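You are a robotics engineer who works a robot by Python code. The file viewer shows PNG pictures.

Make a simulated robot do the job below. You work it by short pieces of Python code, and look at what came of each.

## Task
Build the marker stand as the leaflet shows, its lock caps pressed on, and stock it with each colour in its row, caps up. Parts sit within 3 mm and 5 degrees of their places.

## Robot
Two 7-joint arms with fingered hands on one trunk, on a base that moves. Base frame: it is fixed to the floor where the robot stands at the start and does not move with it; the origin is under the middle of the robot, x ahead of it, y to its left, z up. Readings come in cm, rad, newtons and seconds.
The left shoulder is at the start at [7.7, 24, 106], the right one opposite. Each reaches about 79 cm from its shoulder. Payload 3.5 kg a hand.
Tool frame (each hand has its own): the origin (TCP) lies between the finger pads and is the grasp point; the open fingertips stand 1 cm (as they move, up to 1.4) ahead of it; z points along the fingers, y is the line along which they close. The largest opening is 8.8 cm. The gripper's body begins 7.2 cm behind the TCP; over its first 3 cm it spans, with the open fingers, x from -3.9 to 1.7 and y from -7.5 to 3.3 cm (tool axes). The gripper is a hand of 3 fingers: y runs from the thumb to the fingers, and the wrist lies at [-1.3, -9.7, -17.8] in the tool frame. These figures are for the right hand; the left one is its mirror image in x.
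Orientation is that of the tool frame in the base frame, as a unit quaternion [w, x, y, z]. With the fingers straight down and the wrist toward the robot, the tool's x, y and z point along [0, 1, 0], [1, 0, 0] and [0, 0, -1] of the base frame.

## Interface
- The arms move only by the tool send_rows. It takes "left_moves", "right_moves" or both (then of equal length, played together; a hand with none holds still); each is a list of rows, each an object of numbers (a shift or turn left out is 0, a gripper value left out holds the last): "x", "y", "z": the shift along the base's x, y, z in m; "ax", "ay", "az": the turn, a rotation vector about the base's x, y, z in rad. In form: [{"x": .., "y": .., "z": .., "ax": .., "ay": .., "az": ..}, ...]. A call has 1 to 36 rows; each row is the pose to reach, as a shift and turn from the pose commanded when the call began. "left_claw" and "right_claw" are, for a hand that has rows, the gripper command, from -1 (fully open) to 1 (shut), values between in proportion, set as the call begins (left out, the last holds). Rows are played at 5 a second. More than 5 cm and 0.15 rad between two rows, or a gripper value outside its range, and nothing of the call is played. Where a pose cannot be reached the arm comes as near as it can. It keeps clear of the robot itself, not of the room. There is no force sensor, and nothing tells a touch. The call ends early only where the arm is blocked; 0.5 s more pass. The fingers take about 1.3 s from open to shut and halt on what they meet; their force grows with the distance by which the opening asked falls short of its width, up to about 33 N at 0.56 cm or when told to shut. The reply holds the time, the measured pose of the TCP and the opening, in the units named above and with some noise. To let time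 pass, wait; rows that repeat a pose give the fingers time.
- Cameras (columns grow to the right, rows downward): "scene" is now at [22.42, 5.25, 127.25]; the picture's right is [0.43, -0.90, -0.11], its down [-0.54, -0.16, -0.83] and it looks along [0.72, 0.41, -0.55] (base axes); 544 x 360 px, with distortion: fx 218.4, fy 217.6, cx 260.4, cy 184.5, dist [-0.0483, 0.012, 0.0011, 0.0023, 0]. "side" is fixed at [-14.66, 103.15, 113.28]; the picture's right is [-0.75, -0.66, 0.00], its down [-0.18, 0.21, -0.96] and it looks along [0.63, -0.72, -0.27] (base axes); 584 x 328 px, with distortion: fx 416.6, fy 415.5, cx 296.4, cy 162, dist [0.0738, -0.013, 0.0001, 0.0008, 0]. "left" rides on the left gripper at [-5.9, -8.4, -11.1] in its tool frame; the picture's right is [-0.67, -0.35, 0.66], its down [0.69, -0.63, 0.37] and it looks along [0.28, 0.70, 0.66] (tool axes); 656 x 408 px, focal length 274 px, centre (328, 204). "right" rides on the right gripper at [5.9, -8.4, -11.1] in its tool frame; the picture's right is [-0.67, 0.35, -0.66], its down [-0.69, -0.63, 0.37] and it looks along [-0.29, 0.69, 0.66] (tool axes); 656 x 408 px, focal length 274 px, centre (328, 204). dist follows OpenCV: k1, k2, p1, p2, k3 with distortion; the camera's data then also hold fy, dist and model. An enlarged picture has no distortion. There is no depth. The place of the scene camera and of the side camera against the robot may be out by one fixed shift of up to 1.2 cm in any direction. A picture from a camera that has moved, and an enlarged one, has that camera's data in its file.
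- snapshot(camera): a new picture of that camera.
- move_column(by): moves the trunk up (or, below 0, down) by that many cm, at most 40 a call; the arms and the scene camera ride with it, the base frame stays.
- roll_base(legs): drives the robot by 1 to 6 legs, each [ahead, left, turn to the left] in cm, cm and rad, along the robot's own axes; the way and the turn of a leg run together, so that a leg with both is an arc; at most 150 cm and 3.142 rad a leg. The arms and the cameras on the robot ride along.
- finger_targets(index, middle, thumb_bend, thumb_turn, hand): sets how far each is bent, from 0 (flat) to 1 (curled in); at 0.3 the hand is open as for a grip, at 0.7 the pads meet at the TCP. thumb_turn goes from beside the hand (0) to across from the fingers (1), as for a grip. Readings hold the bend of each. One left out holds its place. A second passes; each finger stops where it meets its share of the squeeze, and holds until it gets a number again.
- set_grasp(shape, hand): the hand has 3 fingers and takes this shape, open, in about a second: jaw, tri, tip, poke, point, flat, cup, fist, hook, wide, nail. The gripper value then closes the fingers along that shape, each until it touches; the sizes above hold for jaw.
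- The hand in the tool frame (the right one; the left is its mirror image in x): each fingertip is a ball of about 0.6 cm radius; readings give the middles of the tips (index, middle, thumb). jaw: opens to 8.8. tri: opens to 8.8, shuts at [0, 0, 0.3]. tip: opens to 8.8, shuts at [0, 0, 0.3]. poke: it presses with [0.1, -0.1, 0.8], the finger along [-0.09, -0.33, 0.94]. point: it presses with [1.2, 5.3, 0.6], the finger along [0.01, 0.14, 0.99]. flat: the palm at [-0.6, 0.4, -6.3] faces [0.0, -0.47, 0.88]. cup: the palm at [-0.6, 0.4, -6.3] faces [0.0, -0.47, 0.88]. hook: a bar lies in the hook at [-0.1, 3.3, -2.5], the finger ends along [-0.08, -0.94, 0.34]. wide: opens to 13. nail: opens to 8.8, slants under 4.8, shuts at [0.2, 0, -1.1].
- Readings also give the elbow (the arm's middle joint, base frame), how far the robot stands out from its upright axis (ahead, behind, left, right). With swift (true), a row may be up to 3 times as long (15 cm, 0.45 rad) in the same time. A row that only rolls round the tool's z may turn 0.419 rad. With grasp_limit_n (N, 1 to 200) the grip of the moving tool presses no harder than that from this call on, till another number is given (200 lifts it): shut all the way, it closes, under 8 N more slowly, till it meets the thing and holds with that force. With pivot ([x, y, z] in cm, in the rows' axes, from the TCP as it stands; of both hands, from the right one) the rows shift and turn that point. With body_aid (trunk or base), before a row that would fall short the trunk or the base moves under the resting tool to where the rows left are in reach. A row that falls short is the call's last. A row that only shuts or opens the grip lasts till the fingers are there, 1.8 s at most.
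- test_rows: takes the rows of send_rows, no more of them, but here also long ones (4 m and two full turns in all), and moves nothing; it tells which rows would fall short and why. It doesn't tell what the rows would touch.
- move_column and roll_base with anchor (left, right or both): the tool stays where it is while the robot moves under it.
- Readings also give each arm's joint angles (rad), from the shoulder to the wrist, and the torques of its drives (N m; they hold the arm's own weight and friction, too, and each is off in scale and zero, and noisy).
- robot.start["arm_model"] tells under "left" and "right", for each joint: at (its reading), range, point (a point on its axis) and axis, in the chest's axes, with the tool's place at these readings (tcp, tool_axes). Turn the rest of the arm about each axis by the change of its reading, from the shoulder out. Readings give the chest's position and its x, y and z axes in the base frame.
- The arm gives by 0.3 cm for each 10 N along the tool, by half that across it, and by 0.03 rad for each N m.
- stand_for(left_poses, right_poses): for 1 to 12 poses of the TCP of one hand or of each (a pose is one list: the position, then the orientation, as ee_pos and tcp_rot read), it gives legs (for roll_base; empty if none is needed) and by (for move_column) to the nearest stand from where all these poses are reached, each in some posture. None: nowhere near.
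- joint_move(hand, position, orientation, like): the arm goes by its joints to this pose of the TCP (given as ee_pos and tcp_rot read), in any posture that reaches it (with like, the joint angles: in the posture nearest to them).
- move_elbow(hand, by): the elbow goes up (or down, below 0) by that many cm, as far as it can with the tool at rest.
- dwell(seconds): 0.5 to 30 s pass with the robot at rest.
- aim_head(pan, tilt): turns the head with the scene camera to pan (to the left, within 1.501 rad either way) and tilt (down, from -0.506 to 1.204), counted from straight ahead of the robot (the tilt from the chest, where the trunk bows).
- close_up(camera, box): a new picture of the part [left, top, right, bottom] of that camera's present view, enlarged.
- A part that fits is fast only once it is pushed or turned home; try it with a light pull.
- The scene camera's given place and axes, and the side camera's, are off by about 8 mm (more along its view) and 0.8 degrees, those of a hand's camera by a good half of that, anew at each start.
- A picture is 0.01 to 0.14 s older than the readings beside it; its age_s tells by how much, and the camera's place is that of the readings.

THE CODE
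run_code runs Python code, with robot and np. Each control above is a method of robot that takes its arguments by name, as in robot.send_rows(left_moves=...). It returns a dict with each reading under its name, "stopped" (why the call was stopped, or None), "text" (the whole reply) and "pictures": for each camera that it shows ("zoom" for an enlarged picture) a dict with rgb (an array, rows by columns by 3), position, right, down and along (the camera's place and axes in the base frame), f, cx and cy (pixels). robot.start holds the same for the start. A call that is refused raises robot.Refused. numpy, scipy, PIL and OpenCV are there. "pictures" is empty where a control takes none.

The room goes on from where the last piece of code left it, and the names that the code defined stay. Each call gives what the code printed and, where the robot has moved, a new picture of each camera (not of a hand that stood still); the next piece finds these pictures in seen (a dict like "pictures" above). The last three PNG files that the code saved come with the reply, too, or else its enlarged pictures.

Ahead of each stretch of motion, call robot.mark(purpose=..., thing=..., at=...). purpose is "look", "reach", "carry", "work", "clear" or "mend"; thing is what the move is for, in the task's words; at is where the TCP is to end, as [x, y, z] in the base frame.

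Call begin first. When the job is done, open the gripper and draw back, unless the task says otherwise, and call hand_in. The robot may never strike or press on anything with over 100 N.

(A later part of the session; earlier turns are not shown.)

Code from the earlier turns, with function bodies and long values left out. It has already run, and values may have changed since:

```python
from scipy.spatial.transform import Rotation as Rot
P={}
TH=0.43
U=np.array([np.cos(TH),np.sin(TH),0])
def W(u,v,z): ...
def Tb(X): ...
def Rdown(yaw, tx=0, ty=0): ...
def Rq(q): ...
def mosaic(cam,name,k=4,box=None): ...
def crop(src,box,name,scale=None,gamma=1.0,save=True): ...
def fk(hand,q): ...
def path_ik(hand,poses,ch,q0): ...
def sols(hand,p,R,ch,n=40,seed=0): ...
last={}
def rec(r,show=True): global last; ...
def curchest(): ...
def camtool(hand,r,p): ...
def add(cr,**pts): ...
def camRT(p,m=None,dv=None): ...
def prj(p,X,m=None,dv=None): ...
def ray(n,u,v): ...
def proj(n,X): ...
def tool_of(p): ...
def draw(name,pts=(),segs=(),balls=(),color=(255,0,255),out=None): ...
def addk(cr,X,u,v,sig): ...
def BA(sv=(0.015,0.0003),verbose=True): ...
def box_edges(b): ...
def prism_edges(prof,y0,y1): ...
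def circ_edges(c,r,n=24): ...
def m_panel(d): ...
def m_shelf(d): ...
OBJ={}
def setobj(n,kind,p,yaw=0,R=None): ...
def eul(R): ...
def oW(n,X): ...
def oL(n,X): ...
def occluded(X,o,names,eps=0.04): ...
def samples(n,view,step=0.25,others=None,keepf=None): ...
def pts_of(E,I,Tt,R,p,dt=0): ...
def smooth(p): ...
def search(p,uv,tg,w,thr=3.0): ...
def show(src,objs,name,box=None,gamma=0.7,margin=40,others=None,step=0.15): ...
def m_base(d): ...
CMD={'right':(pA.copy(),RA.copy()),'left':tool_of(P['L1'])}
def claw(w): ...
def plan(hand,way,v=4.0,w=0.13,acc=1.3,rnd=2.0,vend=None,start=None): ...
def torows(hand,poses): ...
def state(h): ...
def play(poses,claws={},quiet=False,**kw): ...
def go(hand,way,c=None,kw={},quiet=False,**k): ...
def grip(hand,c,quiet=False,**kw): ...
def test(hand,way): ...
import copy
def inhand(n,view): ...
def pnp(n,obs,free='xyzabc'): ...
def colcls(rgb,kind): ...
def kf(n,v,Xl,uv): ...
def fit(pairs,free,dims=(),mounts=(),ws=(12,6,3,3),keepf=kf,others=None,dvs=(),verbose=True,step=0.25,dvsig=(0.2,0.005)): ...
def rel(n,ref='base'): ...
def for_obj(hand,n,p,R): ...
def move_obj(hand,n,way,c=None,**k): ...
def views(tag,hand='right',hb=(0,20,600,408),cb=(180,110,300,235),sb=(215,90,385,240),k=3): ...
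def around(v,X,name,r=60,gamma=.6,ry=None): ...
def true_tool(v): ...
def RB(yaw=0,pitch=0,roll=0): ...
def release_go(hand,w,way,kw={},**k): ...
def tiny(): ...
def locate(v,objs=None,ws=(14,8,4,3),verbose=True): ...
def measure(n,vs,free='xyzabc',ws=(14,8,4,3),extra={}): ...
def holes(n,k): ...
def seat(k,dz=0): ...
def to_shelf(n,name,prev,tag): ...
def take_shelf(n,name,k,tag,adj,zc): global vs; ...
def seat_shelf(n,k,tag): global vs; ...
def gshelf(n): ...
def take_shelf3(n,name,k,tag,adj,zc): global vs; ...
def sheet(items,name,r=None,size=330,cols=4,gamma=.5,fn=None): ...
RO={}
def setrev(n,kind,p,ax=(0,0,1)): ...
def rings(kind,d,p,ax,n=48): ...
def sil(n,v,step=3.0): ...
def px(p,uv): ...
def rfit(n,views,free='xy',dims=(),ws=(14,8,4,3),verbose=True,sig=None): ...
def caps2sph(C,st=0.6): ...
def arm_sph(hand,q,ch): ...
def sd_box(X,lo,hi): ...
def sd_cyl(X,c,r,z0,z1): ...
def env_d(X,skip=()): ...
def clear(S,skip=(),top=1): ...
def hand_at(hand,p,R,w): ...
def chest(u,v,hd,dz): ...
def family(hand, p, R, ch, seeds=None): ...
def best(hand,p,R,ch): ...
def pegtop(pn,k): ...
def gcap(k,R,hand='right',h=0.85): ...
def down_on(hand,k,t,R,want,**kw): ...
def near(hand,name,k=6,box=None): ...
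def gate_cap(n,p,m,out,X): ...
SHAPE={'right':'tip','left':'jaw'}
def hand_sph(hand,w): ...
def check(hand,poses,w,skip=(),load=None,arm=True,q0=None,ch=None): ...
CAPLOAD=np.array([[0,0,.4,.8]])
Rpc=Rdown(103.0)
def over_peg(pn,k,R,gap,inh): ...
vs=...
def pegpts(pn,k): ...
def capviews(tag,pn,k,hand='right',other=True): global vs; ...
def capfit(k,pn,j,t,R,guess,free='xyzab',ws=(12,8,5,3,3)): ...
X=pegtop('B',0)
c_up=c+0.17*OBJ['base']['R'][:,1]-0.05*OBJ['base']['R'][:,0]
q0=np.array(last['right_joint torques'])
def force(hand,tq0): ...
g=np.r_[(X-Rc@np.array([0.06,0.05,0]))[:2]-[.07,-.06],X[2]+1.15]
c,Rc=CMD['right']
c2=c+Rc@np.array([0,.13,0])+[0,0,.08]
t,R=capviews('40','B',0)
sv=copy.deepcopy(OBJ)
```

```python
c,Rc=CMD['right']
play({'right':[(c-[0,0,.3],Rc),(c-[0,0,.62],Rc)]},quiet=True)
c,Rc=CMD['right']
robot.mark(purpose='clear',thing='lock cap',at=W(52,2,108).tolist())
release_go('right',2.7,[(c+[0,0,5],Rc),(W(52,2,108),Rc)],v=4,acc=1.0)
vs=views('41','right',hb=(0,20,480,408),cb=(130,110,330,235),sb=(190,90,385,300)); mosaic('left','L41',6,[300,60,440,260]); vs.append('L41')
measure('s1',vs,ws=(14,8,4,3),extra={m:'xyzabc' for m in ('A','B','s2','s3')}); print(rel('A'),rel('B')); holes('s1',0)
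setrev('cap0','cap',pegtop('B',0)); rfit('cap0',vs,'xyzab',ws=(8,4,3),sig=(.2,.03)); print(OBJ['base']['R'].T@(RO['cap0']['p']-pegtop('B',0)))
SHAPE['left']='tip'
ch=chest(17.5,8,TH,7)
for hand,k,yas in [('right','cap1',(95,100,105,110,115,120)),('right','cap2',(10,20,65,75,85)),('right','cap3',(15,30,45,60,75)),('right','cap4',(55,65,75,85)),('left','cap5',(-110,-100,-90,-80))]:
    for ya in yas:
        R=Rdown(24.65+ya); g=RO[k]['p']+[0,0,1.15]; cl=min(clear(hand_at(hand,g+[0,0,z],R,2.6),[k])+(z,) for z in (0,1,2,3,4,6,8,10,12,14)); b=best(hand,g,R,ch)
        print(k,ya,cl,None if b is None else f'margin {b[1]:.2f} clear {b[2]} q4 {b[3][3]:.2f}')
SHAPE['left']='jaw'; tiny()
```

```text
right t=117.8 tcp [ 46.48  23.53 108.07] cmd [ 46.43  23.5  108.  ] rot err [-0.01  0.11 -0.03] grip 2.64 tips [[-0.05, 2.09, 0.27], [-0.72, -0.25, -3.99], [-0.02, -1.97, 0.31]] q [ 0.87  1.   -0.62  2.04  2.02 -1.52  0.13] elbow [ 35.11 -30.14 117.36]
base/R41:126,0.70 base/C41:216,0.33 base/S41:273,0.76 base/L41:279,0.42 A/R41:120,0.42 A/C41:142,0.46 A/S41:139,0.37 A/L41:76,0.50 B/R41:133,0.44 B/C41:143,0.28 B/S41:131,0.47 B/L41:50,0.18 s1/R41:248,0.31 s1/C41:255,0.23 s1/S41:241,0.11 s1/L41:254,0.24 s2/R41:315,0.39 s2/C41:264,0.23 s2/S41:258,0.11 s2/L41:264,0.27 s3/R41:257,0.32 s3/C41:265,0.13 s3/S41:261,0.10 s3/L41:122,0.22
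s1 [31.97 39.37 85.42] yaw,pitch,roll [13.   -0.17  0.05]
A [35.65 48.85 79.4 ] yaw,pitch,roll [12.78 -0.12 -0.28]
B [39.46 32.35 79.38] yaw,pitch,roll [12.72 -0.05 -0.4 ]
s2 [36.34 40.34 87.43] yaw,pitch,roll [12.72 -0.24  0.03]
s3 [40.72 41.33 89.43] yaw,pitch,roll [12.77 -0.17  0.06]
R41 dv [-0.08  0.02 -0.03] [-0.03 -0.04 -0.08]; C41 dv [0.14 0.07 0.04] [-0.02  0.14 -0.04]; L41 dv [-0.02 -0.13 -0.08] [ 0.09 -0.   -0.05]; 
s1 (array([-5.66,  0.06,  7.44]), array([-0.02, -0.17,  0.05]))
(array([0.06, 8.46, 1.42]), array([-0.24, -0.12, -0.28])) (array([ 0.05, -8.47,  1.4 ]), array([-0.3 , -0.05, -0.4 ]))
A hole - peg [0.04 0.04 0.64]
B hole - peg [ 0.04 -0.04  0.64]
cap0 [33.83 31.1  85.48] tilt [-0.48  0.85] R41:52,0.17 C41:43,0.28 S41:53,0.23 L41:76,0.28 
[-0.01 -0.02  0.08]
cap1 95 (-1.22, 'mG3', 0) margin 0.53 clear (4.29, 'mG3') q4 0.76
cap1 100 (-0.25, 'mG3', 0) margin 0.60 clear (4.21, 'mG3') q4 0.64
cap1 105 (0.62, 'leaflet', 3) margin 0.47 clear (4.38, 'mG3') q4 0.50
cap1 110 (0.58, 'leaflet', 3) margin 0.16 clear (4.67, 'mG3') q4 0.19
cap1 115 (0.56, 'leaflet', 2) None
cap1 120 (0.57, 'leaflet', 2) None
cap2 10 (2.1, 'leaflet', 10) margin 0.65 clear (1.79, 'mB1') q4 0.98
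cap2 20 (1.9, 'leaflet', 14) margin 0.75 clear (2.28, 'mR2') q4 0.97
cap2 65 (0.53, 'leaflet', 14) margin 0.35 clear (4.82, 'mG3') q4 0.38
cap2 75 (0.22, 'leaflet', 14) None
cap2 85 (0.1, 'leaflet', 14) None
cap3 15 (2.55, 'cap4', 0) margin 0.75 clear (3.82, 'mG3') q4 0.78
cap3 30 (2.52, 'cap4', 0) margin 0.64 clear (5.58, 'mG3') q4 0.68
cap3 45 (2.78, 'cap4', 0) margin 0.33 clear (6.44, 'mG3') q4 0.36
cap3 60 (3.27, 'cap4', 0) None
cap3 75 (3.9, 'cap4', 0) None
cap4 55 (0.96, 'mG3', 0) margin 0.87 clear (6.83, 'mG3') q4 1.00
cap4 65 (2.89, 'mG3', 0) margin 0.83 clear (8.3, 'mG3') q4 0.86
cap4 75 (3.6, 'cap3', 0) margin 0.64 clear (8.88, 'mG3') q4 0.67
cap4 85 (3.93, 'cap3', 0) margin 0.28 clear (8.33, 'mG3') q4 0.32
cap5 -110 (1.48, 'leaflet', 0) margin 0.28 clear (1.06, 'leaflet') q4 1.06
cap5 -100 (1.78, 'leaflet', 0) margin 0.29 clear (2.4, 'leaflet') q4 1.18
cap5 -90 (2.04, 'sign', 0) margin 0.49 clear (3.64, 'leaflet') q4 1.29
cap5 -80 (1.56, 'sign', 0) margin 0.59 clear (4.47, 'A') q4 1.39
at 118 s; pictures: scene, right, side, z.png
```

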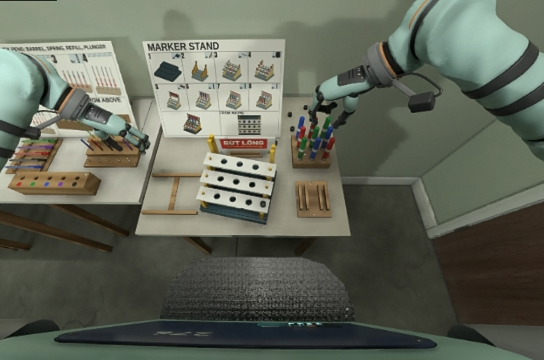

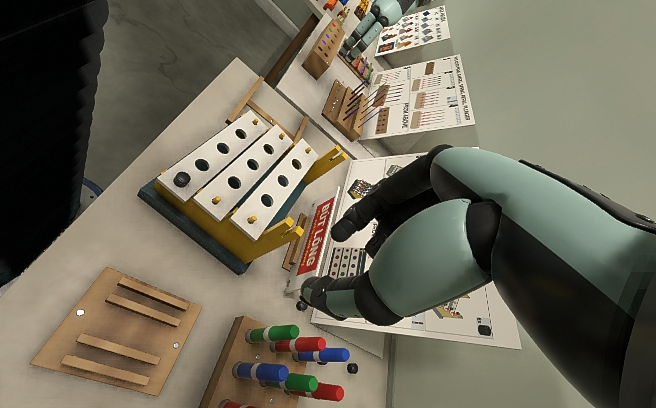

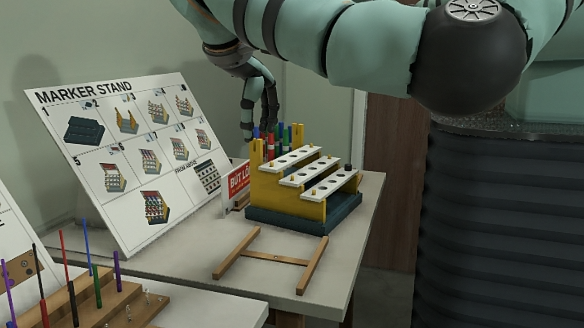

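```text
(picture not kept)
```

```python
SHAPE['left']='tip'; res=[]
k='cap1'; g=RO[k]['p']+[0,0,1.15]
for hand in ('right','left'):
    for ya in list(range(-70,-19,10))+list(range(80,131,5)):
        for ty in (-20,-10,0,10,20):
            for tx in (-6,0,6):
                R=Rdown(24.65+ya,tx,ty); wr=g+R@np.array([-1.3 if hand=='right' else 1.3,-9.7,-17.8])
                cl=min(clear(np.r_[hand_at(hand,g-R[:,2]*z,R,2.5),[np.r_[wr-R[:,2]*z,4.8]]],[k])+(z,) for z in (0,2,4,7,10,14))
                sh=ch[1]@np.array([3.4,24 if hand=='left' else -24,0.2])+ch[0]
                if cl[0]>.5 and np.linalg.norm(wr-sh)<59.5: res.append((cl,hand,ya,tx,ty,round(np.linalg.norm(wr-sh),1)))
for x in sorted(res,reverse=True)[:25]: print(x)
SHAPE['left']='jaw'
```

```text
((1.48, 'leaflet', 0), 'left', -60, 0, 10, np.float64(54.1))
((1.47, 'leaflet', 0), 'left', -70, 6, 10, np.float64(55.8))
((1.26, 'leaflet', 0), 'left', -60, -6, 10, np.float64(53.2))
((1.2, 'leaflet', 0), 'right', 110, -6, -10, np.float64(59.1))
((1.19, 'leaflet', 0), 'right', -30, 6, -10, np.float64(56.0))
((1.19, 'leaflet', 0), 'left', -70, 0, 10, np.float64(54.9))
((1.11, 'block', 0), 'right', -30, -6, -10, np.float64(54.6))
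((1.07, 'mB1', 4), 'left', -50, -6, 10, np.float64(52.4))
((1.03, 'mB1', 0), 'right', -30, 0, -10, np.float64(55.2))
((0.99, 'mB1', 0), 'right', -50, 0, 0, np.float64(55.5))
((0.89, 'mR1', 0), 'left', -60, 6, 10, np.float64(55.2))
((0.86, 'leaflet', 0), 'right', -50, -6, 0, np.float64(55.6))
((0.85, 'leaflet', 0), 'right', 115, 0, -10, np.float64(59.1))
((0.83, 'mG3', 0), 'right', 105, -6, -10, np.float64(58.1))
((0.78, 'leaflet', 0), 'right', -40, 6, -10, np.float64(57.3))
((0.65, 'leaflet', 0), 'right', -40, 0, -10, np.float64(56.8))
((0.62, 'leaflet', 0), 'left', -60, 6, 0, np.float64(57.0))
((0.59, 'leaflet', 0), 'right', -40, -6, -10, np.float64(56.4))
((0.57, 'leaflet', 0), 'right', 120, 6, -10, np.float64(58.9))
((0.55, 'mG3', 2), 'right', 110, 0, -10, np.float64(58.2))
((0.55, 'mB1', 0), 'right', -50, 6, 0, np.float64(55.6))
((0.53, 'mR1', 0), 'left', -50, 6, 0, np.float64(56.1))
((0.53, 'leaflet', 0), 'left', -50, 0, 0, np.float64(54.8))
((0.52, 'mB1', 0), 'right', -20, 6, -10, np.float64(54.8))
at 118 s; pictures: none, as the robot has not moved
```

```python
robot.mark(purpose='reach',thing='lock cap',at=(RO['cap4']['p']+[0,0,1.15]).tolist())
r=rec(robot.roll_base(legs=[[6.0,-7.0,0.0]]))
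r=rec(robot.move_column(by=-11)); print(r['text'])
print(Tb(np.r_[last['robot x, y, heading'][:2],0]), chest(17.5,8,TH,7))
def sync(h):
    import re
    r=robot.test_rows(**{h+'_moves':[dict(x=0.0)]}); T3=np.array(eval(re.search(r'\(base frame\): (\[\[.*?\]\])',r['text']).group(1)))
    Rm=Rq(last[h+'_tcp_rot']); R=CMD[h][1]; dy=Rot.from_matrix(Rm@R.T).as_rotvec()
    p=(T3-np.array(last[h+'_fingertips'])@R.T).mean(0); print(h,'sync',p,'read',last[h+'_ee_pos'],'rot diff',np.degrees(dy)); CMD[h]=(p,R)
sync('left'); sync('right')
```

```text
time: 121.5
left_ee_pos: [36.72, 58.42, 89.17]
left_tcp_rot: [0.001, 0.985, 0.171, 0.001]
left_grip_width: 4.77
left_shape: jaw
left_bend: [0.48, 0.48, 0.48, 1.0]
left_fingertips: [[-0.55, 3.02, 0.31], [0.89, 3.01, 0.43], [-0.05, -3.01, 0.31]]
left_joint angles: [0.515, 1.307, -0.391, 1.873, 2.396, -1.583, -0.712]
left_joint torques: [7.7, 9.33, 5.86, 1.24, 0.19, 0.18, -0.04]
left_elbow: [5.59, 68.26, 107.13]
right_ee_pos: [54.81, 19.42, 97.07]
right_tcp_rot: [0.0, -0.113, 0.994, -0.001]
right_grip_width: 2.64
right_shape: tip
right_bend: [0.57, 0.93, 0.59, 1.0]
right_fingertips: [[-0.05, 2.09, 0.27], [-0.72, -0.25, -3.99], [-0.02, -1.97, 0.31]]
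right_joint angles: [1.08, 1.223, -0.789, 2.19, 2.018, -1.269, 0.124]
right_joint torques: [9.05, 5.16, 4.92, 1.35, 0.02, 0.48, 0.15]
right_elbow: [55.46, -17.9, 111.38]
trunk travel left (down, up): [-21.9, 23.6]
robot x, y, heading: [13.02, 14.61, 0.431]
stands out: [48.3, 26.5, 58.9, 54.3]
chest position: [14.22, 15.36, 114.16]
chest axes: [[0.8983, 0.4133, -0.1491], [-0.418, 0.9084, -0.0004], [0.1353, 0.0627, 0.9888]]
head pan, tilt: [0.0, 1.051]
[17.93  7.85  0.  ] (array([ 14.57,  15.49, 114.17]), array([[ 0.9 , -0.42,  0.15],
       [ 0.41,  0.91,  0.07],
       [-0.17,  0.  ,  0.99]]))
left sync [36.94 58.48 88.98] read [36.72, 58.42, 89.17] rot diff [-0.09 -0.13  0.05]
right sync [54.83 19.42 97.  ] read [54.81, 19.42, 97.07] rot diff [-0.11 -0.01 -0.03]
at 121 s; pictures: scene, right, left, side
```

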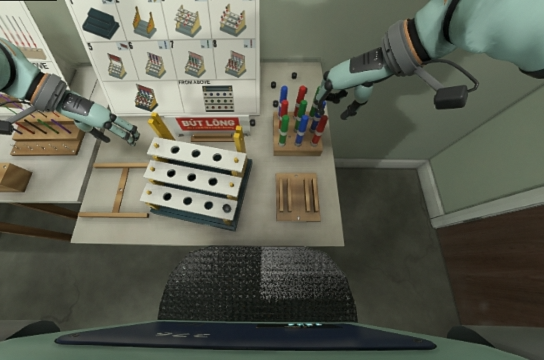

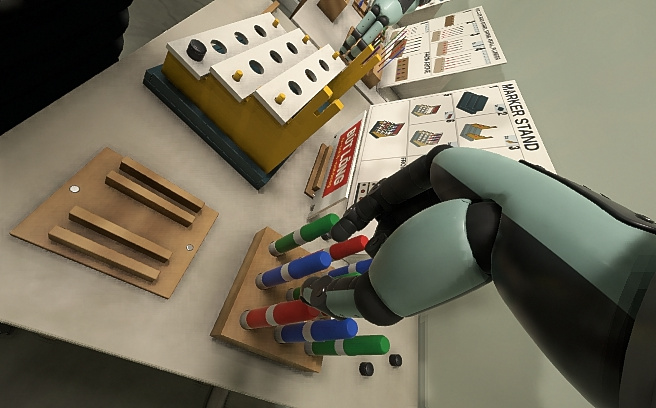

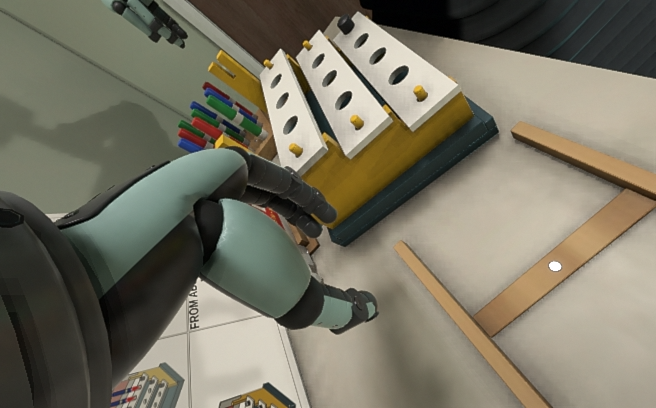

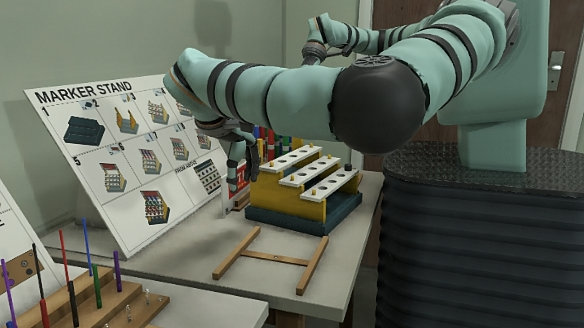

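```python
mosaic('right','R42',4,[130,0,480,408]); mosaic('scene','C42',6,[130,55,345,235]); mosaic('left','L42',4,[170,0,510,260])
vs=['R42','C42','L42']
fit([(m,v) for m in OBJ for v in vs],{},dvs=vs,ws=(20,14,8,4,3),dvsig=(0.2,0.003),step=.35)
for h in ('right','left'): t,R=true_tool(h[0].upper()+'42'); print(h,'true-cmd',t-CMD[h][0],np.degrees(Rot.from_matrix(R@CMD[h][1].T).as_rotvec()))
for k,vv in [('cap1',['R1','L0','C2','C42']),('cap2',['R1','L0','C2','C42']),('cap3',['R1','L0','C2','C42','R42']),('cap4',['R1','R0','R42','R41']),('cap5',['R0','C42','R41'])]:
    p0=RO[k]['p'].copy(); rfit(k,vv,'xy',ws=(8,5,3)); print('   ',Tb(RO[k]['p']),RO[k]['p']-p0)
crop('C42',[0,0,1400,1200],'a',gamma=.8); draw('a',pts=np.concatenate([sil(k,'C42',6)[5] for k in RO]))
```

```text
base/R42:76,0.84 base/C42:243,0.65 base/L42:174,0.61 A/R42:103,0.41 A/C42:145,0.65 A/L42:60,0.82 B/R42:132,0.47 B/C42:149,0.37 B/L42:115,0.74 s1/R42:137,0.24 s1/C42:257,0.15 s1/L42:253,0.32 s2/R42:196,0.21 s2/C42:263,0.22 s2/L42:266,0.37 s3/R42:255,0.16 s3/C42:265,0.18 s3/L42:255,0.24
R42 dv [ 0.1   0.04 -0.01] [-0.07  0.02 -0.01]; C42 dv [0.3  0.09 0.05] [-0.05  0.19 -0.  ]; L42 dv [ 0.11 -0.19  0.01] [ 0.23  0.01 -0.05]; 
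right true-cmd [-0.09 -0.01  0.13] [-0.14 -0.03 -0.02]
left true-cmd [-0.1   0.07  0.01] [ 0.14 -0.05  0.03]
cap1 [67.92 34.97 77.95] tilt [0. 0.] R1:46,0.12 L0:43,0.45 C2:31,0.38 C42:44,0.37 
    [76.32  3.47 77.95] [-0.01 -0.    0.  ]
cap2 [74.18 38.38 77.95] tilt [0. 0.] R1:44,0.20 L0:39,0.45 C2:32,0.40 C42:43,0.34 
    [83.43  3.96 77.95] [-0.02 -0.01  0.  ]
cap3 [80.21 34.21 77.95] tilt [0. 0.] R1:42,0.30 L0:37,0.52 C2:32,0.64 C42:43,0.48 R42:58,0.48 
    [87.17 -2.34 77.95] [-0.04  0.01  0.  ]
cap4 [75.89 29.3  77.95] tilt [0. 0.] R1:44,0.44 R0:44,0.59 R42:65,0.26 
    [81.19 -5.01 77.95] [-0.03  0.02  0.  ]
cap5 [59.33 38.07 77.95] tilt [0. 0.] R0:66,0.27 C42:44,0.41 R41:29,0.58 
    [69.8   9.87 77.95] [-0.02  0.01  0.  ]
at 121 s; pictures: a.png
```

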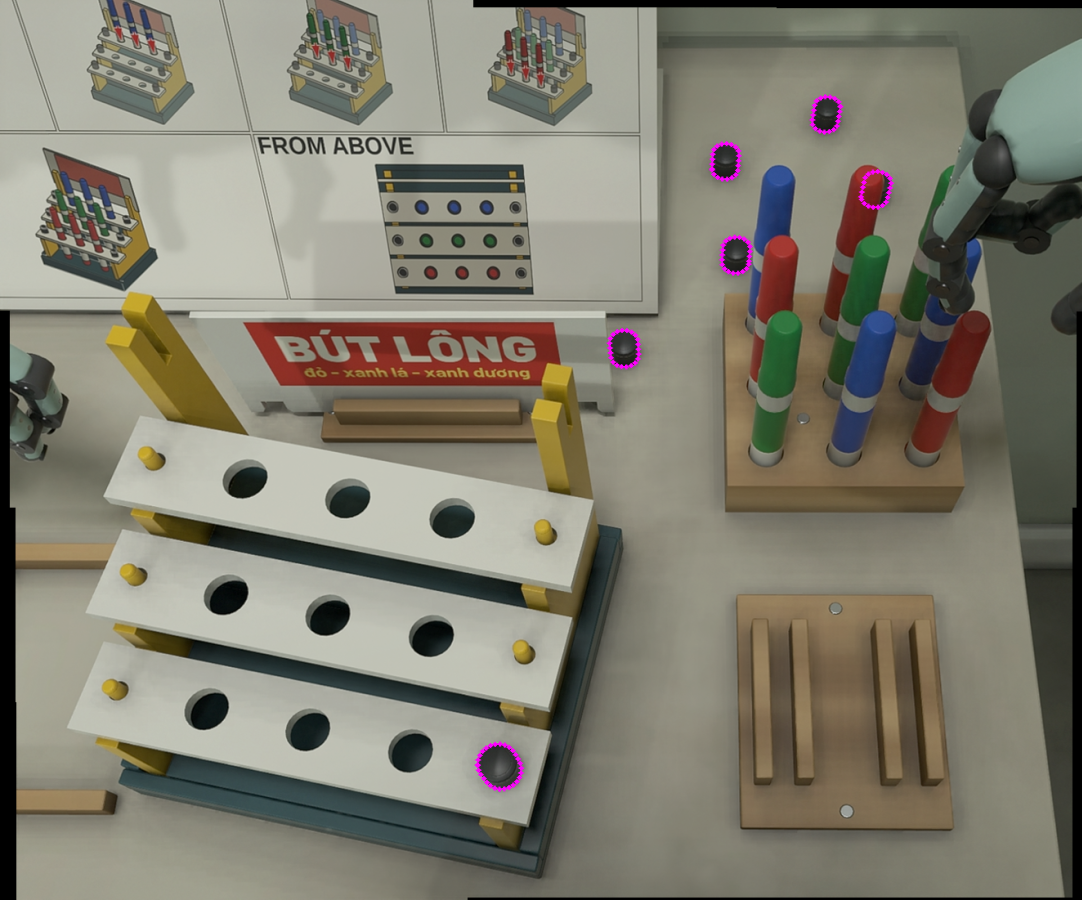

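```python
R4_=Rdown(24.65+68); g=RO['cap4']['p']+[0,0,1.17]-R4_@np.array([0.04,0,0])+[.06,0,0]
way=[(W(72,-6,97),R4_),(g+[0,0,14]-1*U,R4_),(g+[0,0,5],R4_),(g,R4_)]
test('right',way)
ps=plan('right',way,v=3.5,acc=.9,vend=(1.5,.9))
if check('right',ps,2.7,['cap4'])>1:
    robot.mark(purpose='reach',thing='lock cap',at=g.tolist())
    play({'right':ps},{'right':claw(2.75)})
def see_cap(hand,k,tag,zoff=0.0):
    v=hand[0].upper()+tag; near(hand,v,box=[255,200,364,320] if hand=='right' else [292,200,401,320])
    t,R=tool_of(P[v]); P[v]['dv']=np.r_[CMD[hand][0]+[0,0,zoff]-t,0,0,0]; t,R=true_tool(v)
    p0=RO[k]['p'].copy(); rfit(k,[v],'xy',ws=(24,14,8,4)); x=R.T@(RO[k]['p']-t); print('cap in tool',x,'moved',RO[k]['p']-p0)
    crop(v,[0,0,800,800],'a',gamma=.5,scale=.7); draw('a',pts=sil(k,v,8)[5],balls=[(t+R@np.array(x_),.58) for x_ in last[hand+'_fingertips']])
    return x
x=see_cap('right','cap4','43')
```

```text
every row is in reach
right fingertips at the last pose, as now bent (base frame): [[75.9, 31.4, 78.8], [76.7, 29.1, 83.1], [76.1, 27.4, 78.8]]
16 rows: hand (3.37, 'cap3', 15) load (99,) arm (8.32, 'mG3', 15) margin 0.35 ikerr 0.001
right t=125.1 tcp [75.93 29.37 79.13] cmd [75.99 29.3  79.12] rot err [ 0.11  0.   -0.01] grip 2.64 tips [[-0.05, 2.09, 0.27], [-0.72, -0.25, -3.99], [-0.02, -1.97, 0.31]] q [ 1.16  0.52 -0.82  0.8   1.9  -1.2  -0.65] elbow [ 51.39 -23.01 102.32]
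cap4 [75.93 29.33 77.95] tilt [0. 0.] R43:166,0.93 
cap in tool [0.06 0.03 1.17] moved [0.04 0.04 0.  ]
at 125 s; pictures: scene, right, side, a.png
```

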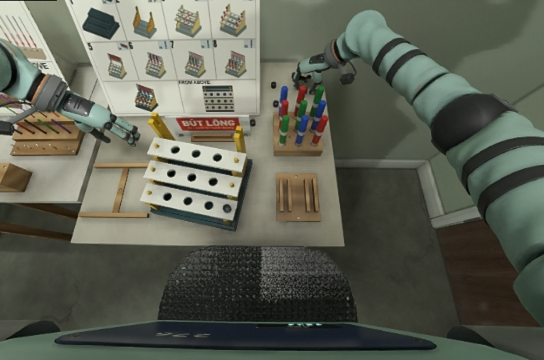

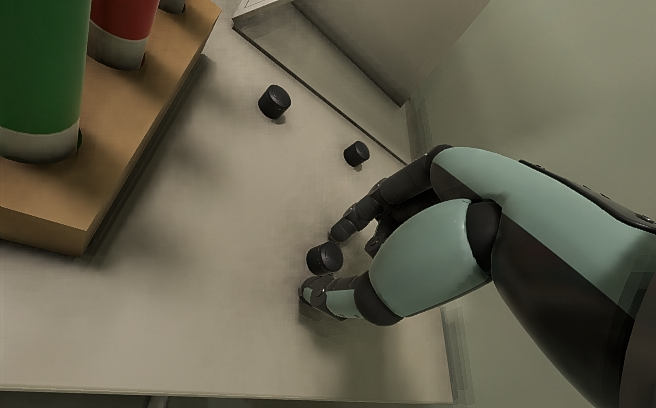

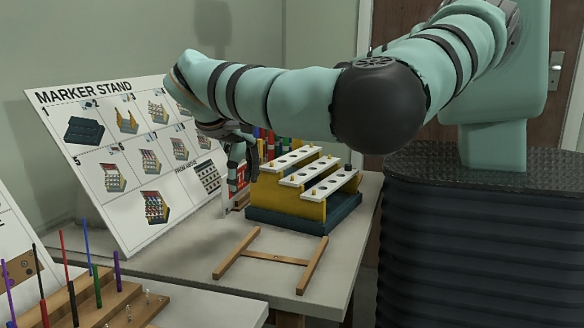

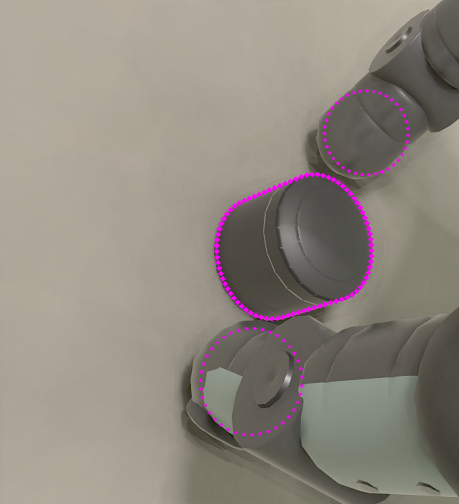

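```python
INH={'right':np.array([0.05,0.09,1.12]),'left':np.array([0,0,1.12])}
def pinch(hand,x,want=None):
    c,Rc=CMD[hand]; want=np.array([0.04,0.05] if hand=='right' else [0,0.0]); d=Rc@np.r_[x[:2]-want,0]; d[2]=0
    if np.linalg.norm(d)<.06: grip(hand,1.0,grasp_limit_n=5)
    else: play({hand:[(c+d,Rc)]*2},{hand:1.0},grasp_limit_n=5)
    tp=np.array(last[hand+'_fingertips']); sep=tp[0,1]-tp[2,1]; print('tip separation',sep); return sep>1.9
def carry_cap(hand,k,pn,j,way,tag,Rp,inh,**kw):
    global t,R
    tgt=over_peg(pn,j,Rp,.5,inh); way=way+[(tgt+[0,0,2.5],Rp),(tgt,Rp)]
    r=robot.test_rows(**{hand+'_moves':torows(hand,way)}); print(r['text'].split('\n')[0])
    ps=plan(hand,way,v=3.5,w=.14,acc=.7,rnd=1.5,**kw)
    if check(hand,ps,1.1,[k],CAPLOAD)>0.3 and 'every row is in reach' in r['text']:
        robot.mark(purpose='carry',thing='lock cap',at=(tgt-[0,0,1.4]).tolist())
        play({hand:ps})
        t,R=capviews(tag,pn,j,hand); capfit(k,pn,j,t,R,t+R@inh)
if pinch('right',x):
    c,Rc=CMD['right']
    carry_cap('right','cap4','B',2,[(c+[0,0,6],Rc),(c+[0,0,15]-1.5*U,Rc),(W(70,-4,97),Rc),(W(51,5,96.5),Rpc)],'44',Rpc,INH['right'])
```

```text
right t=126.9 tcp [75.98 29.41 79.21] cmd [75.99 29.3  79.12] rot err [ 0.12 -0.11 -0.01] grip 0.02 tips [[0.04, 0.44, 0.34], [-0.68, -0.3, -4.14], [0.0, -0.47, 0.2]] q [ 1.16  0.52 -0.82  0.8   1.9  -1.2  -0.64] elbow [ 51.27 -23.36 102.04]
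tip separation 0.9099999999999999
at 127 s; pictures: scene, right, side
```

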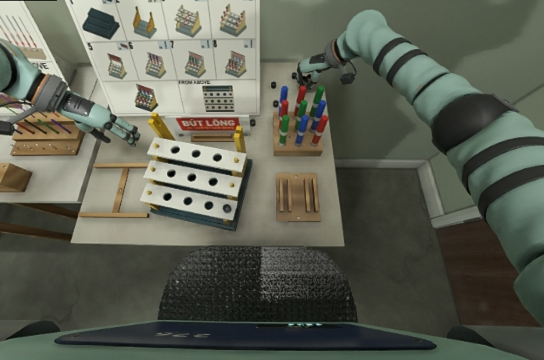

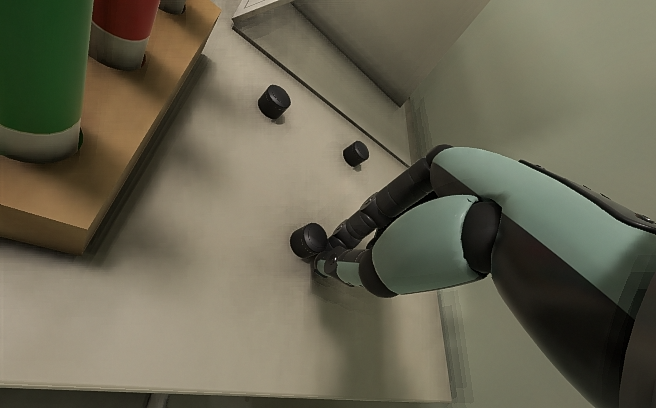

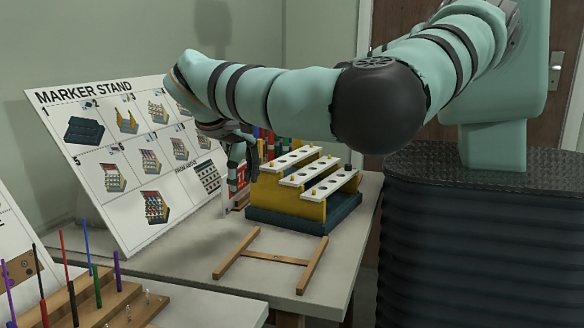

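```python
mosaic('right','R45',4,[0,0,470,408]); near('right','R45n',box=[255,200,364,320])
for v in ('R30','R43'):
    t,R=true_tool(v); setrev('tmp','cap',t+R@np.array([0.03,0.08,1.1])); rfit('tmp',[v],'xyz',ws=(14,8,4,3,3)); print(v,R.T@(RO['tmp']['p']-t))
t0,R0=tool_of(P['R45']); P['R45']['dv']=np.r_[CMD['right'][0]-t0,0,0,0]; P['R45n']['dv']=P['R45']['dv']; t,R=true_tool('R45'); print(t0,t)
for k in ('cap1','cap2'):
    setrev('tmp','cap',RO[k]['p']); rfit('tmp',['R45'],'xyz',ws=(14,8,4,3,3)); print(k,RO['tmp']['p']-RO[k]['p'])
    setrev('tmp','cap',RO[k]['p']); rfit('tmp',['R45'],'xy',ws=(14,8,4,3,3)); print(k,RO['tmp']['p']-RO[k]['p'])
setrev('tmp','cap',t+R@np.array([1.45,0.1,1.17])); rfit('tmp',['R45n'],'xyz',ws=(40,24,14,8,4,3)); print(R.T@(RO['tmp']['p']-t))
crop('R45n',[0,0,800,800],'a',gamma=.5); draw('a',pts=sil('tmp','R45n',8)[5],balls=[(t+R@np.array(x_),.58) for x_ in last['right_fingertips']])
crop('R43',[150,100,654,650],'b',gamma=.45)
mosaic('scene','C45',6,[270,55,360,115]); crop('C45',[0,0,600,400],'c',gamma=.6)
```

```text
tmp [39.67 23.7  77.98] tilt [0. 0.] R30:74,0.21 
R30 [-0.01  0.1   1.06]
tmp [75.83 29.15 78.14] tilt [0. 0.] R43:166,0.43 
R43 [ 0.17 -0.14  0.98]
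[76.01 29.23 79.16] [75.99 29.3  79.12]
tmp [67.91 34.95 78.01] tilt [0. 0.] R45:130,0.17 
cap1 [-0.01 -0.03  0.06]
tmp [67.9  35.02 77.95] tilt [0. 0.] R45:129,0.37 
cap1 [-0.03  0.05  0.  ]
tmp [74.13 38.32 78.03] tilt [0. 0.] R45:104,0.29 
cap2 [-0.05 -0.06  0.08]
tmp [74.16 38.44 77.95] tilt [0. 0.] R45:103,0.34 
cap2 [-0.03  0.06  0.  ]
tmp [74.52 29.27 78.13] tilt [0. 0.] R45n:168,0.32 
[1.47 0.04 0.99]
at 127 s; pictures: a.png, b.png, c.png
```

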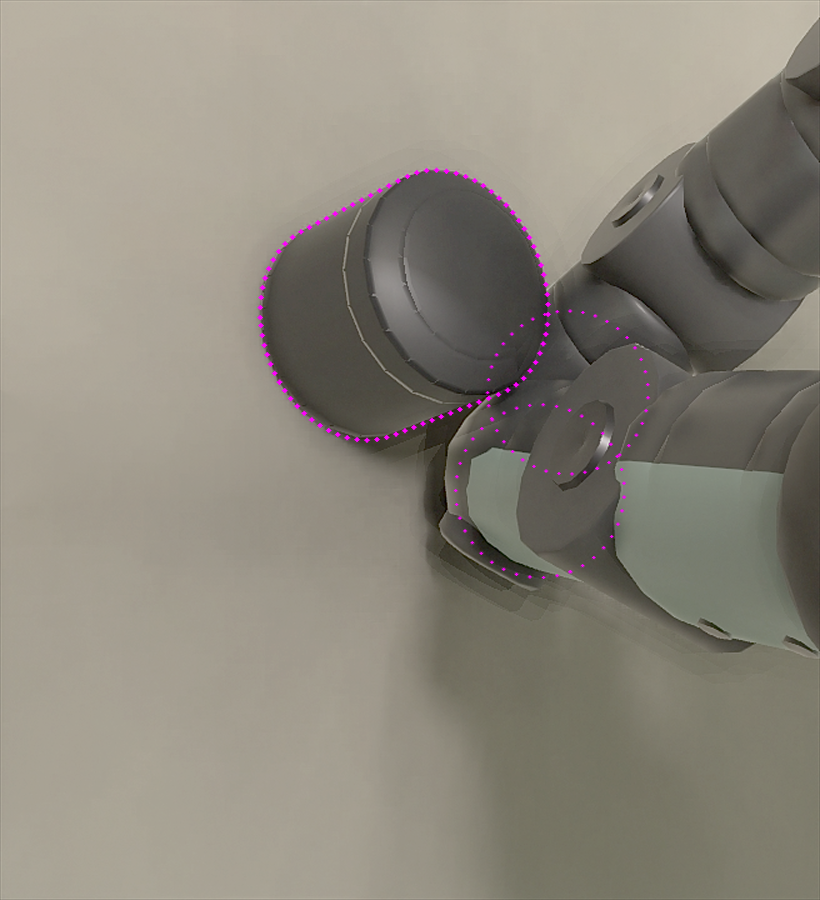

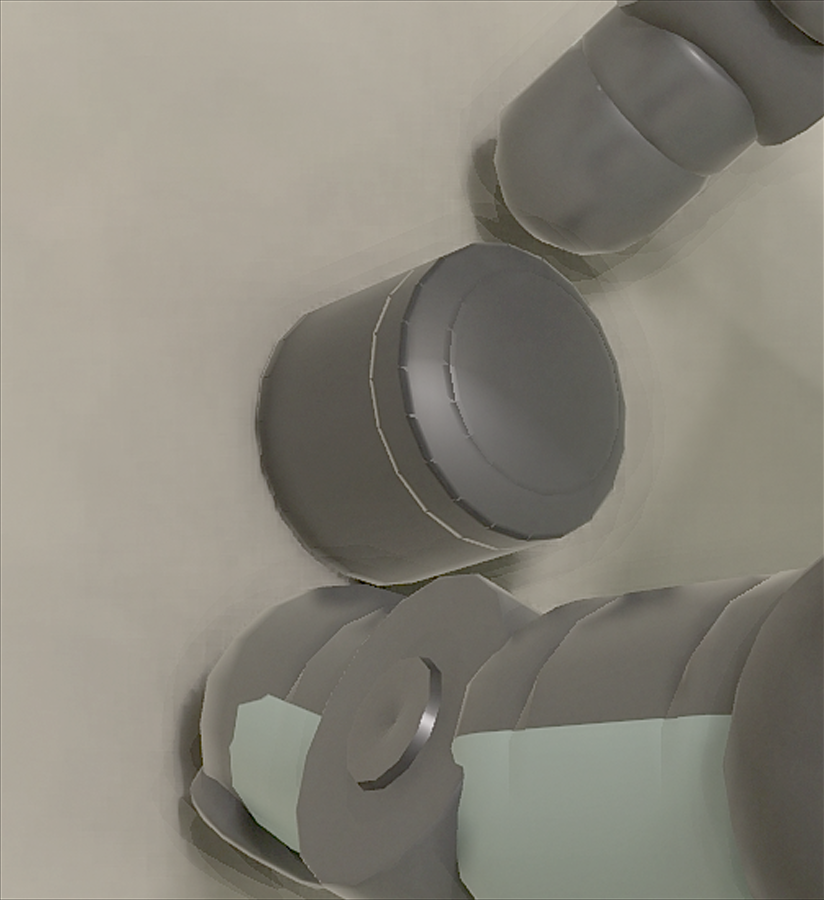

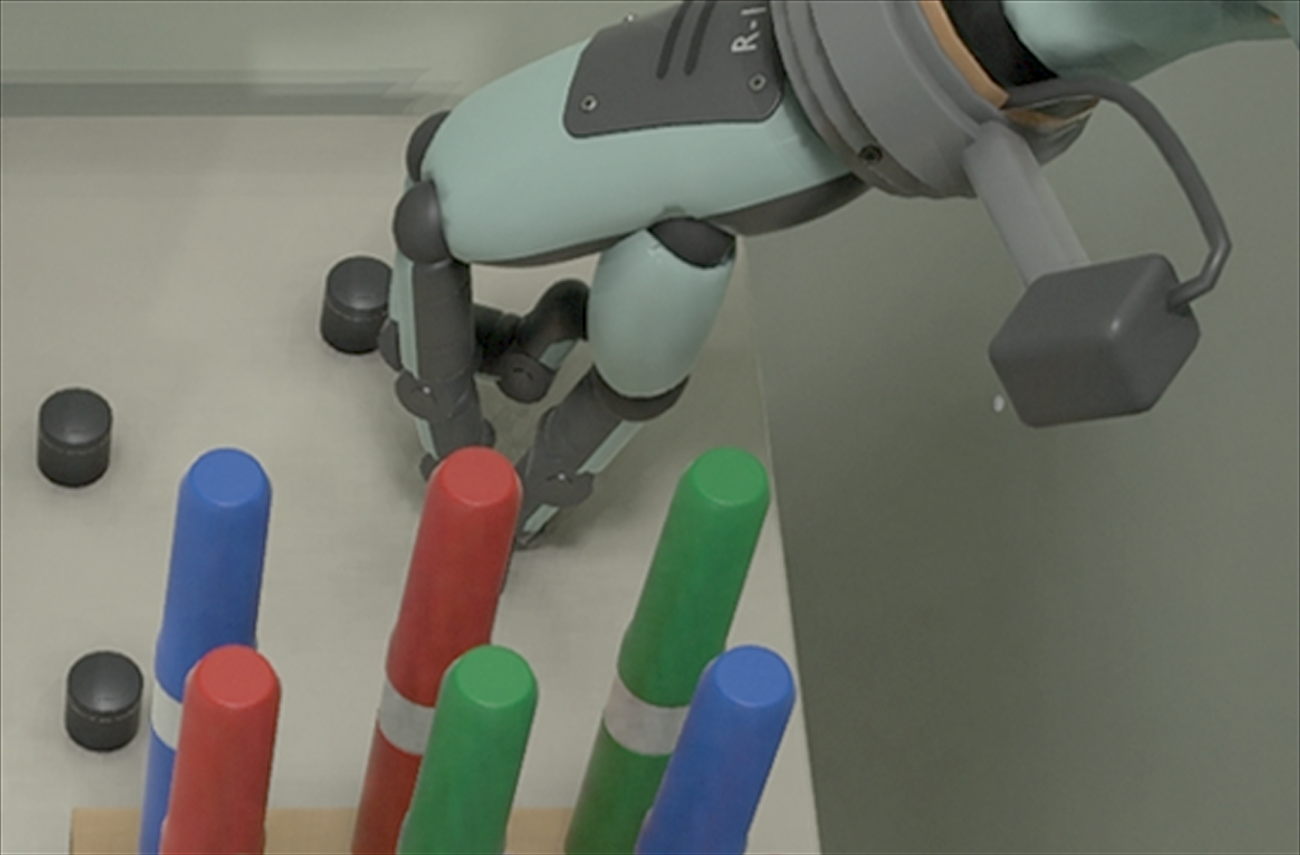

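```python
import inspect
print(CMD, SHAPE, INH)
print({k:v for k,v in RO.items()})
tiny()
```

```text
{'right': (array([75.99, 29.3 , 79.12]), array([[-1.  , -0.05,  0.  ],
       [-0.05,  1.  ,  0.  ],
       [-0.  ,  0.  , -1.  ]])), 'left': (array([36.94, 58.48, 88.98]), array([[ 0.94,  0.34,  0.  ],
       [ 0.34, -0.94,  0.  ],
       [ 0.  ,  0.  , -1.  ]]))} {'right': 'tip', 'left': 'jaw'} {'right': array([0.05, 0.09, 1.12]), 'left': array([0.  , 0.  , 1.12])}
{'cap0': {'kind': 'cap', 'p': array([33.83, 31.1 , 85.48]), 'ax': array([-0.01,  0.01,  1.  ])}, 'cap1': {'kind': 'cap', 'p': array([67.92, 34.97, 77.95]), 'ax': array([0., 0., 1.])}, 'cap2': {'kind': 'cap', 'p': array([74.18, 38.38, 77.95]), 'ax': array([0., 0., 1.])}, 'cap3': {'kind': 'cap', 'p': array([80.21, 34.21, 77.95]), 'ax': array([0., 0., 1.])}, 'cap4': {'kind': 'cap', 'p': array([75.93, 29.33, 77.95]), 'ax': array([0., 0., 1.])}, 'cap5': {'kind': 'cap', 'p': array([59.33, 38.07, 77.95]), 'ax': array([0., 0., 1.])}, 'tmp': {'kind': 'cap', 'p': array([74.52, 29.27, 78.13]), 'ax': array([0., 0., 1.])}}
at 127 s; pictures: z.png
```

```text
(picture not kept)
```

```python
tiny()
```

```text
at 127 s; pictures: z.png
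```

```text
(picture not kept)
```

```python
print(last.keys())
tiny()
```

```text
dict_keys(['stopped', 'text', 'time', 'left_ee_pos', 'left_tcp_rot', 'left_grip_width', 'left_shape', 'left_bend', 'left_fingertips', 'left_joint angles', 'left_joint torques', 'left_elbow', 'right_ee_pos', 'right_tcp_rot', 'right_grip_width', 'right_shape', 'right_bend', 'right_fingertips', 'right_joint angles', 'right_joint torques', 'right_elbow', "right joints allow a turn about the tool's z of", 'trunk travel left (down, up)', 'robot x, y, heading', 'stands out', 'chest position', 'chest axes', 'head pan, tilt', 'pictures'])
at 127 s; pictures: z.png
```

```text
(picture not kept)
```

```python
mosaic('scene','C46',2,[60,0,544,360]); crop('C46',[0,0,968,720],'b',gamma=.7,scale=1)
mosaic('right','R46',2,[0,0,656,408]); crop('R46',[0,0,1312,816],'c',gamma=.6,scale=.8)
mosaic('side','S46',2,[0,0,584,328]); crop('S46',[0,0,1168,656],'d',gamma=.7,scale=.9)
print(state('right')); print(state('left')); print(last['right_bend'])
```

```text
right t=126.9 tcp [75.98 29.41 79.21] cmd [75.99 29.3  79.12] rot err [ 0.12 -0.11 -0.01] grip 0.02 tips [[0.04, 0.44, 0.34], [-0.68, -0.3, -4.14], [0.0, -0.47, 0.2]] q [ 1.16  0.52 -0.82  0.8   1.9  -1.2  -0.64] elbow [ 51.27 -23.36 102.04]
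left t=126.9 tcp [36.71 58.56 89.04] cmd [36.94 58.48 88.98] rot err [0.   0.   0.05] grip 4.77 tips [[-0.55, 3.02, 0.31], [0.89, 3.01, 0.43], [-0.05, -3.01, 0.31]] q [ 0.51  1.31 -0.39  1.87  2.4  -1.58 -0.71] elbow [ 33.42  59.63 106.67]
[0.7, 0.94, 0.7, 1.0]
at 127 s; pictures: b.png, c.png, d.png
```

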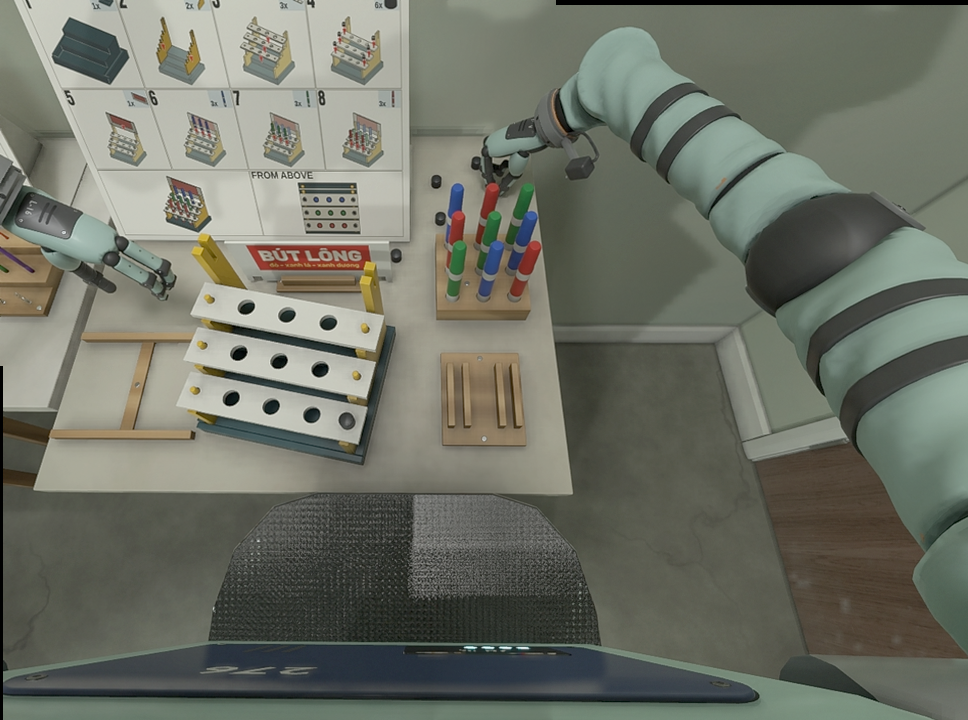

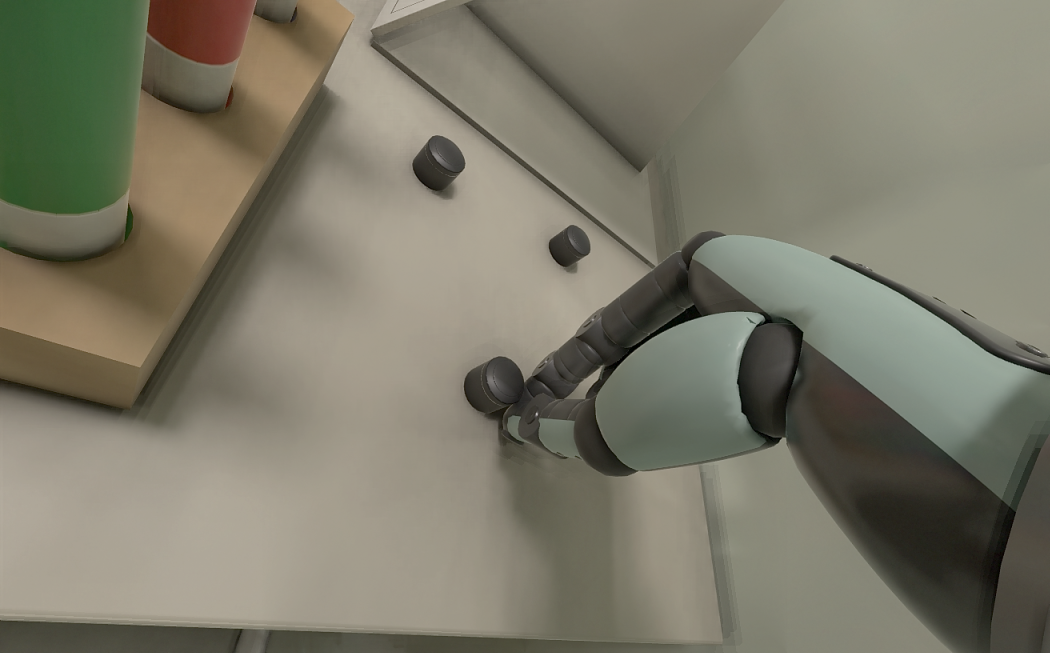

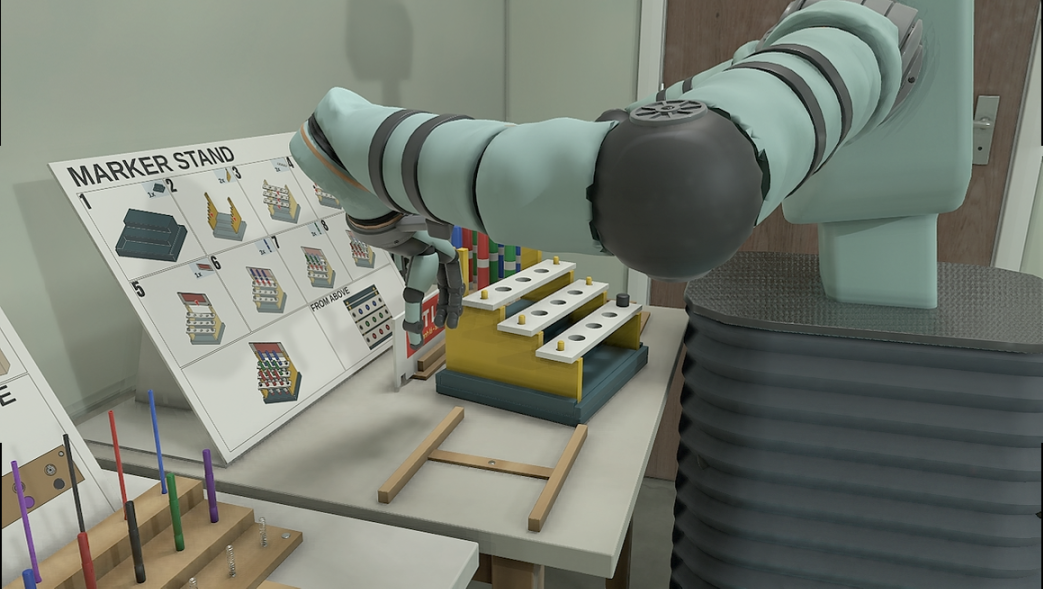

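```python
def see_cap(hand,k,tag,guess=None,ws=(24,14,8,4,3),pic=True):
    v=hand[0].upper()+tag; near(hand,v,box=[255,200,364,320] if hand=='right' else [292,200,401,320])
    t,R=tool_of(P[v]); P[v]['dv']=np.r_[CMD[hand][0]-t,0,0,0]; t,R=true_tool(v)
    setrev('tmp','cap',RO[k]['p'] if guess is None else guess); rfit('tmp',[v],'xy',ws=ws[:3],verbose=False); rfit('tmp',[v],'xyz',ws=ws[2:]); x=R.T@(RO['tmp']['p']-t); print('cap in tool',x,'moved',RO['tmp']['p']-RO[k]['p'])
    if pic: crop(v,[0,0,800,800],'a',gamma=.5,scale=.7); draw('a',pts=sil('tmp',v,8)[5],balls=[(t+R@np.array(x_),.5) for x_ in last[hand+'_fingertips']])
    RO[k]['p'][:2]=RO['tmp']['p'][:2]; RO.pop('tmp')
    return x
RO['cap4']['p'][:2]=RO['tmp']['p'][:2]; RO.pop('tmp')
c,Rc=CMD['right']
tgt=c+Rc@np.array([1.45,0.0,-0.14])
ps=[(c+[0,0,.14],Rc)]*2+plan('right',[(tgt,Rc)],v=1.0,acc=.5,start=(c+[0,0,.14],Rc))
print(check('right',ps,2.8,['cap4','table']))
print(robot.test_rows(right_moves=torows('right',ps))['text'].split('\n')[0])
print(clear(hand_at('right',tgt,Rc,2.8),['cap4','table'],4))
```

```text
5 rows: hand (2.57, 'mG3', 4) load (99,) arm (7.73, 'mG3', 4) margin 0.74 ikerr 0.001
2.57
every row is in reach
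[(2.57, 'mG3'), (4.42, 'cap3'), (4.59, 'mB3'), (5.11, 'cap2')]
at 127 s; pictures: scene, side
```

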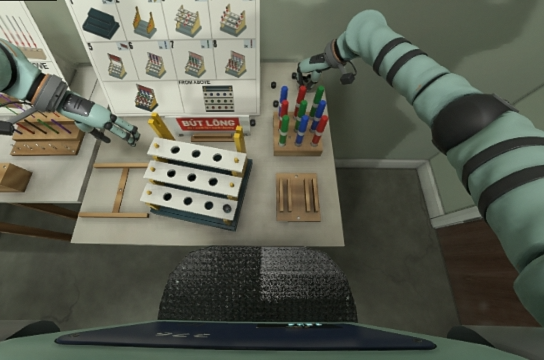

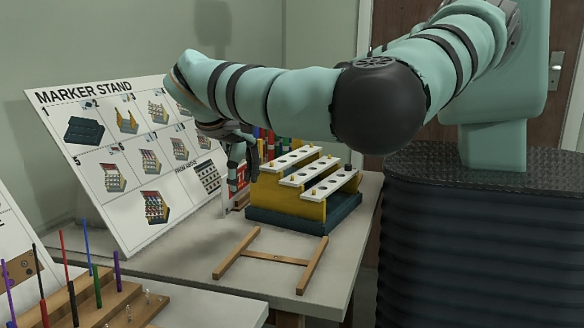

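```python
robot.mark(purpose='mend',thing='lock cap',at=tgt.tolist())
play({'right':ps},{'right':claw(2.8)})
x=see_cap('right','cap4','47')
```

```text
right t=128.3 tcp [74.7  29.39 79.33] cmd [74.54 29.23 79.26] rot err [ 0.12 -0.11 -0.13] grip 2.73 tips [[-0.02, 1.89, 0.34], [-0.7, -0.33, -4.0], [0.01, -2.11, 0.17]] q [ 1.12  0.56 -0.84  0.93  1.87 -1.18 -0.56] elbow [ 50.74 -24.79 101.75]
tmp [74.44 29.31 78.12] tilt [0. 0.] R47:165,0.45 
cap in tool [0.1  0.08 1.14] moved [-0.07  0.04  0.17]
at 128 s; pictures: scene, right, side, a.png
```

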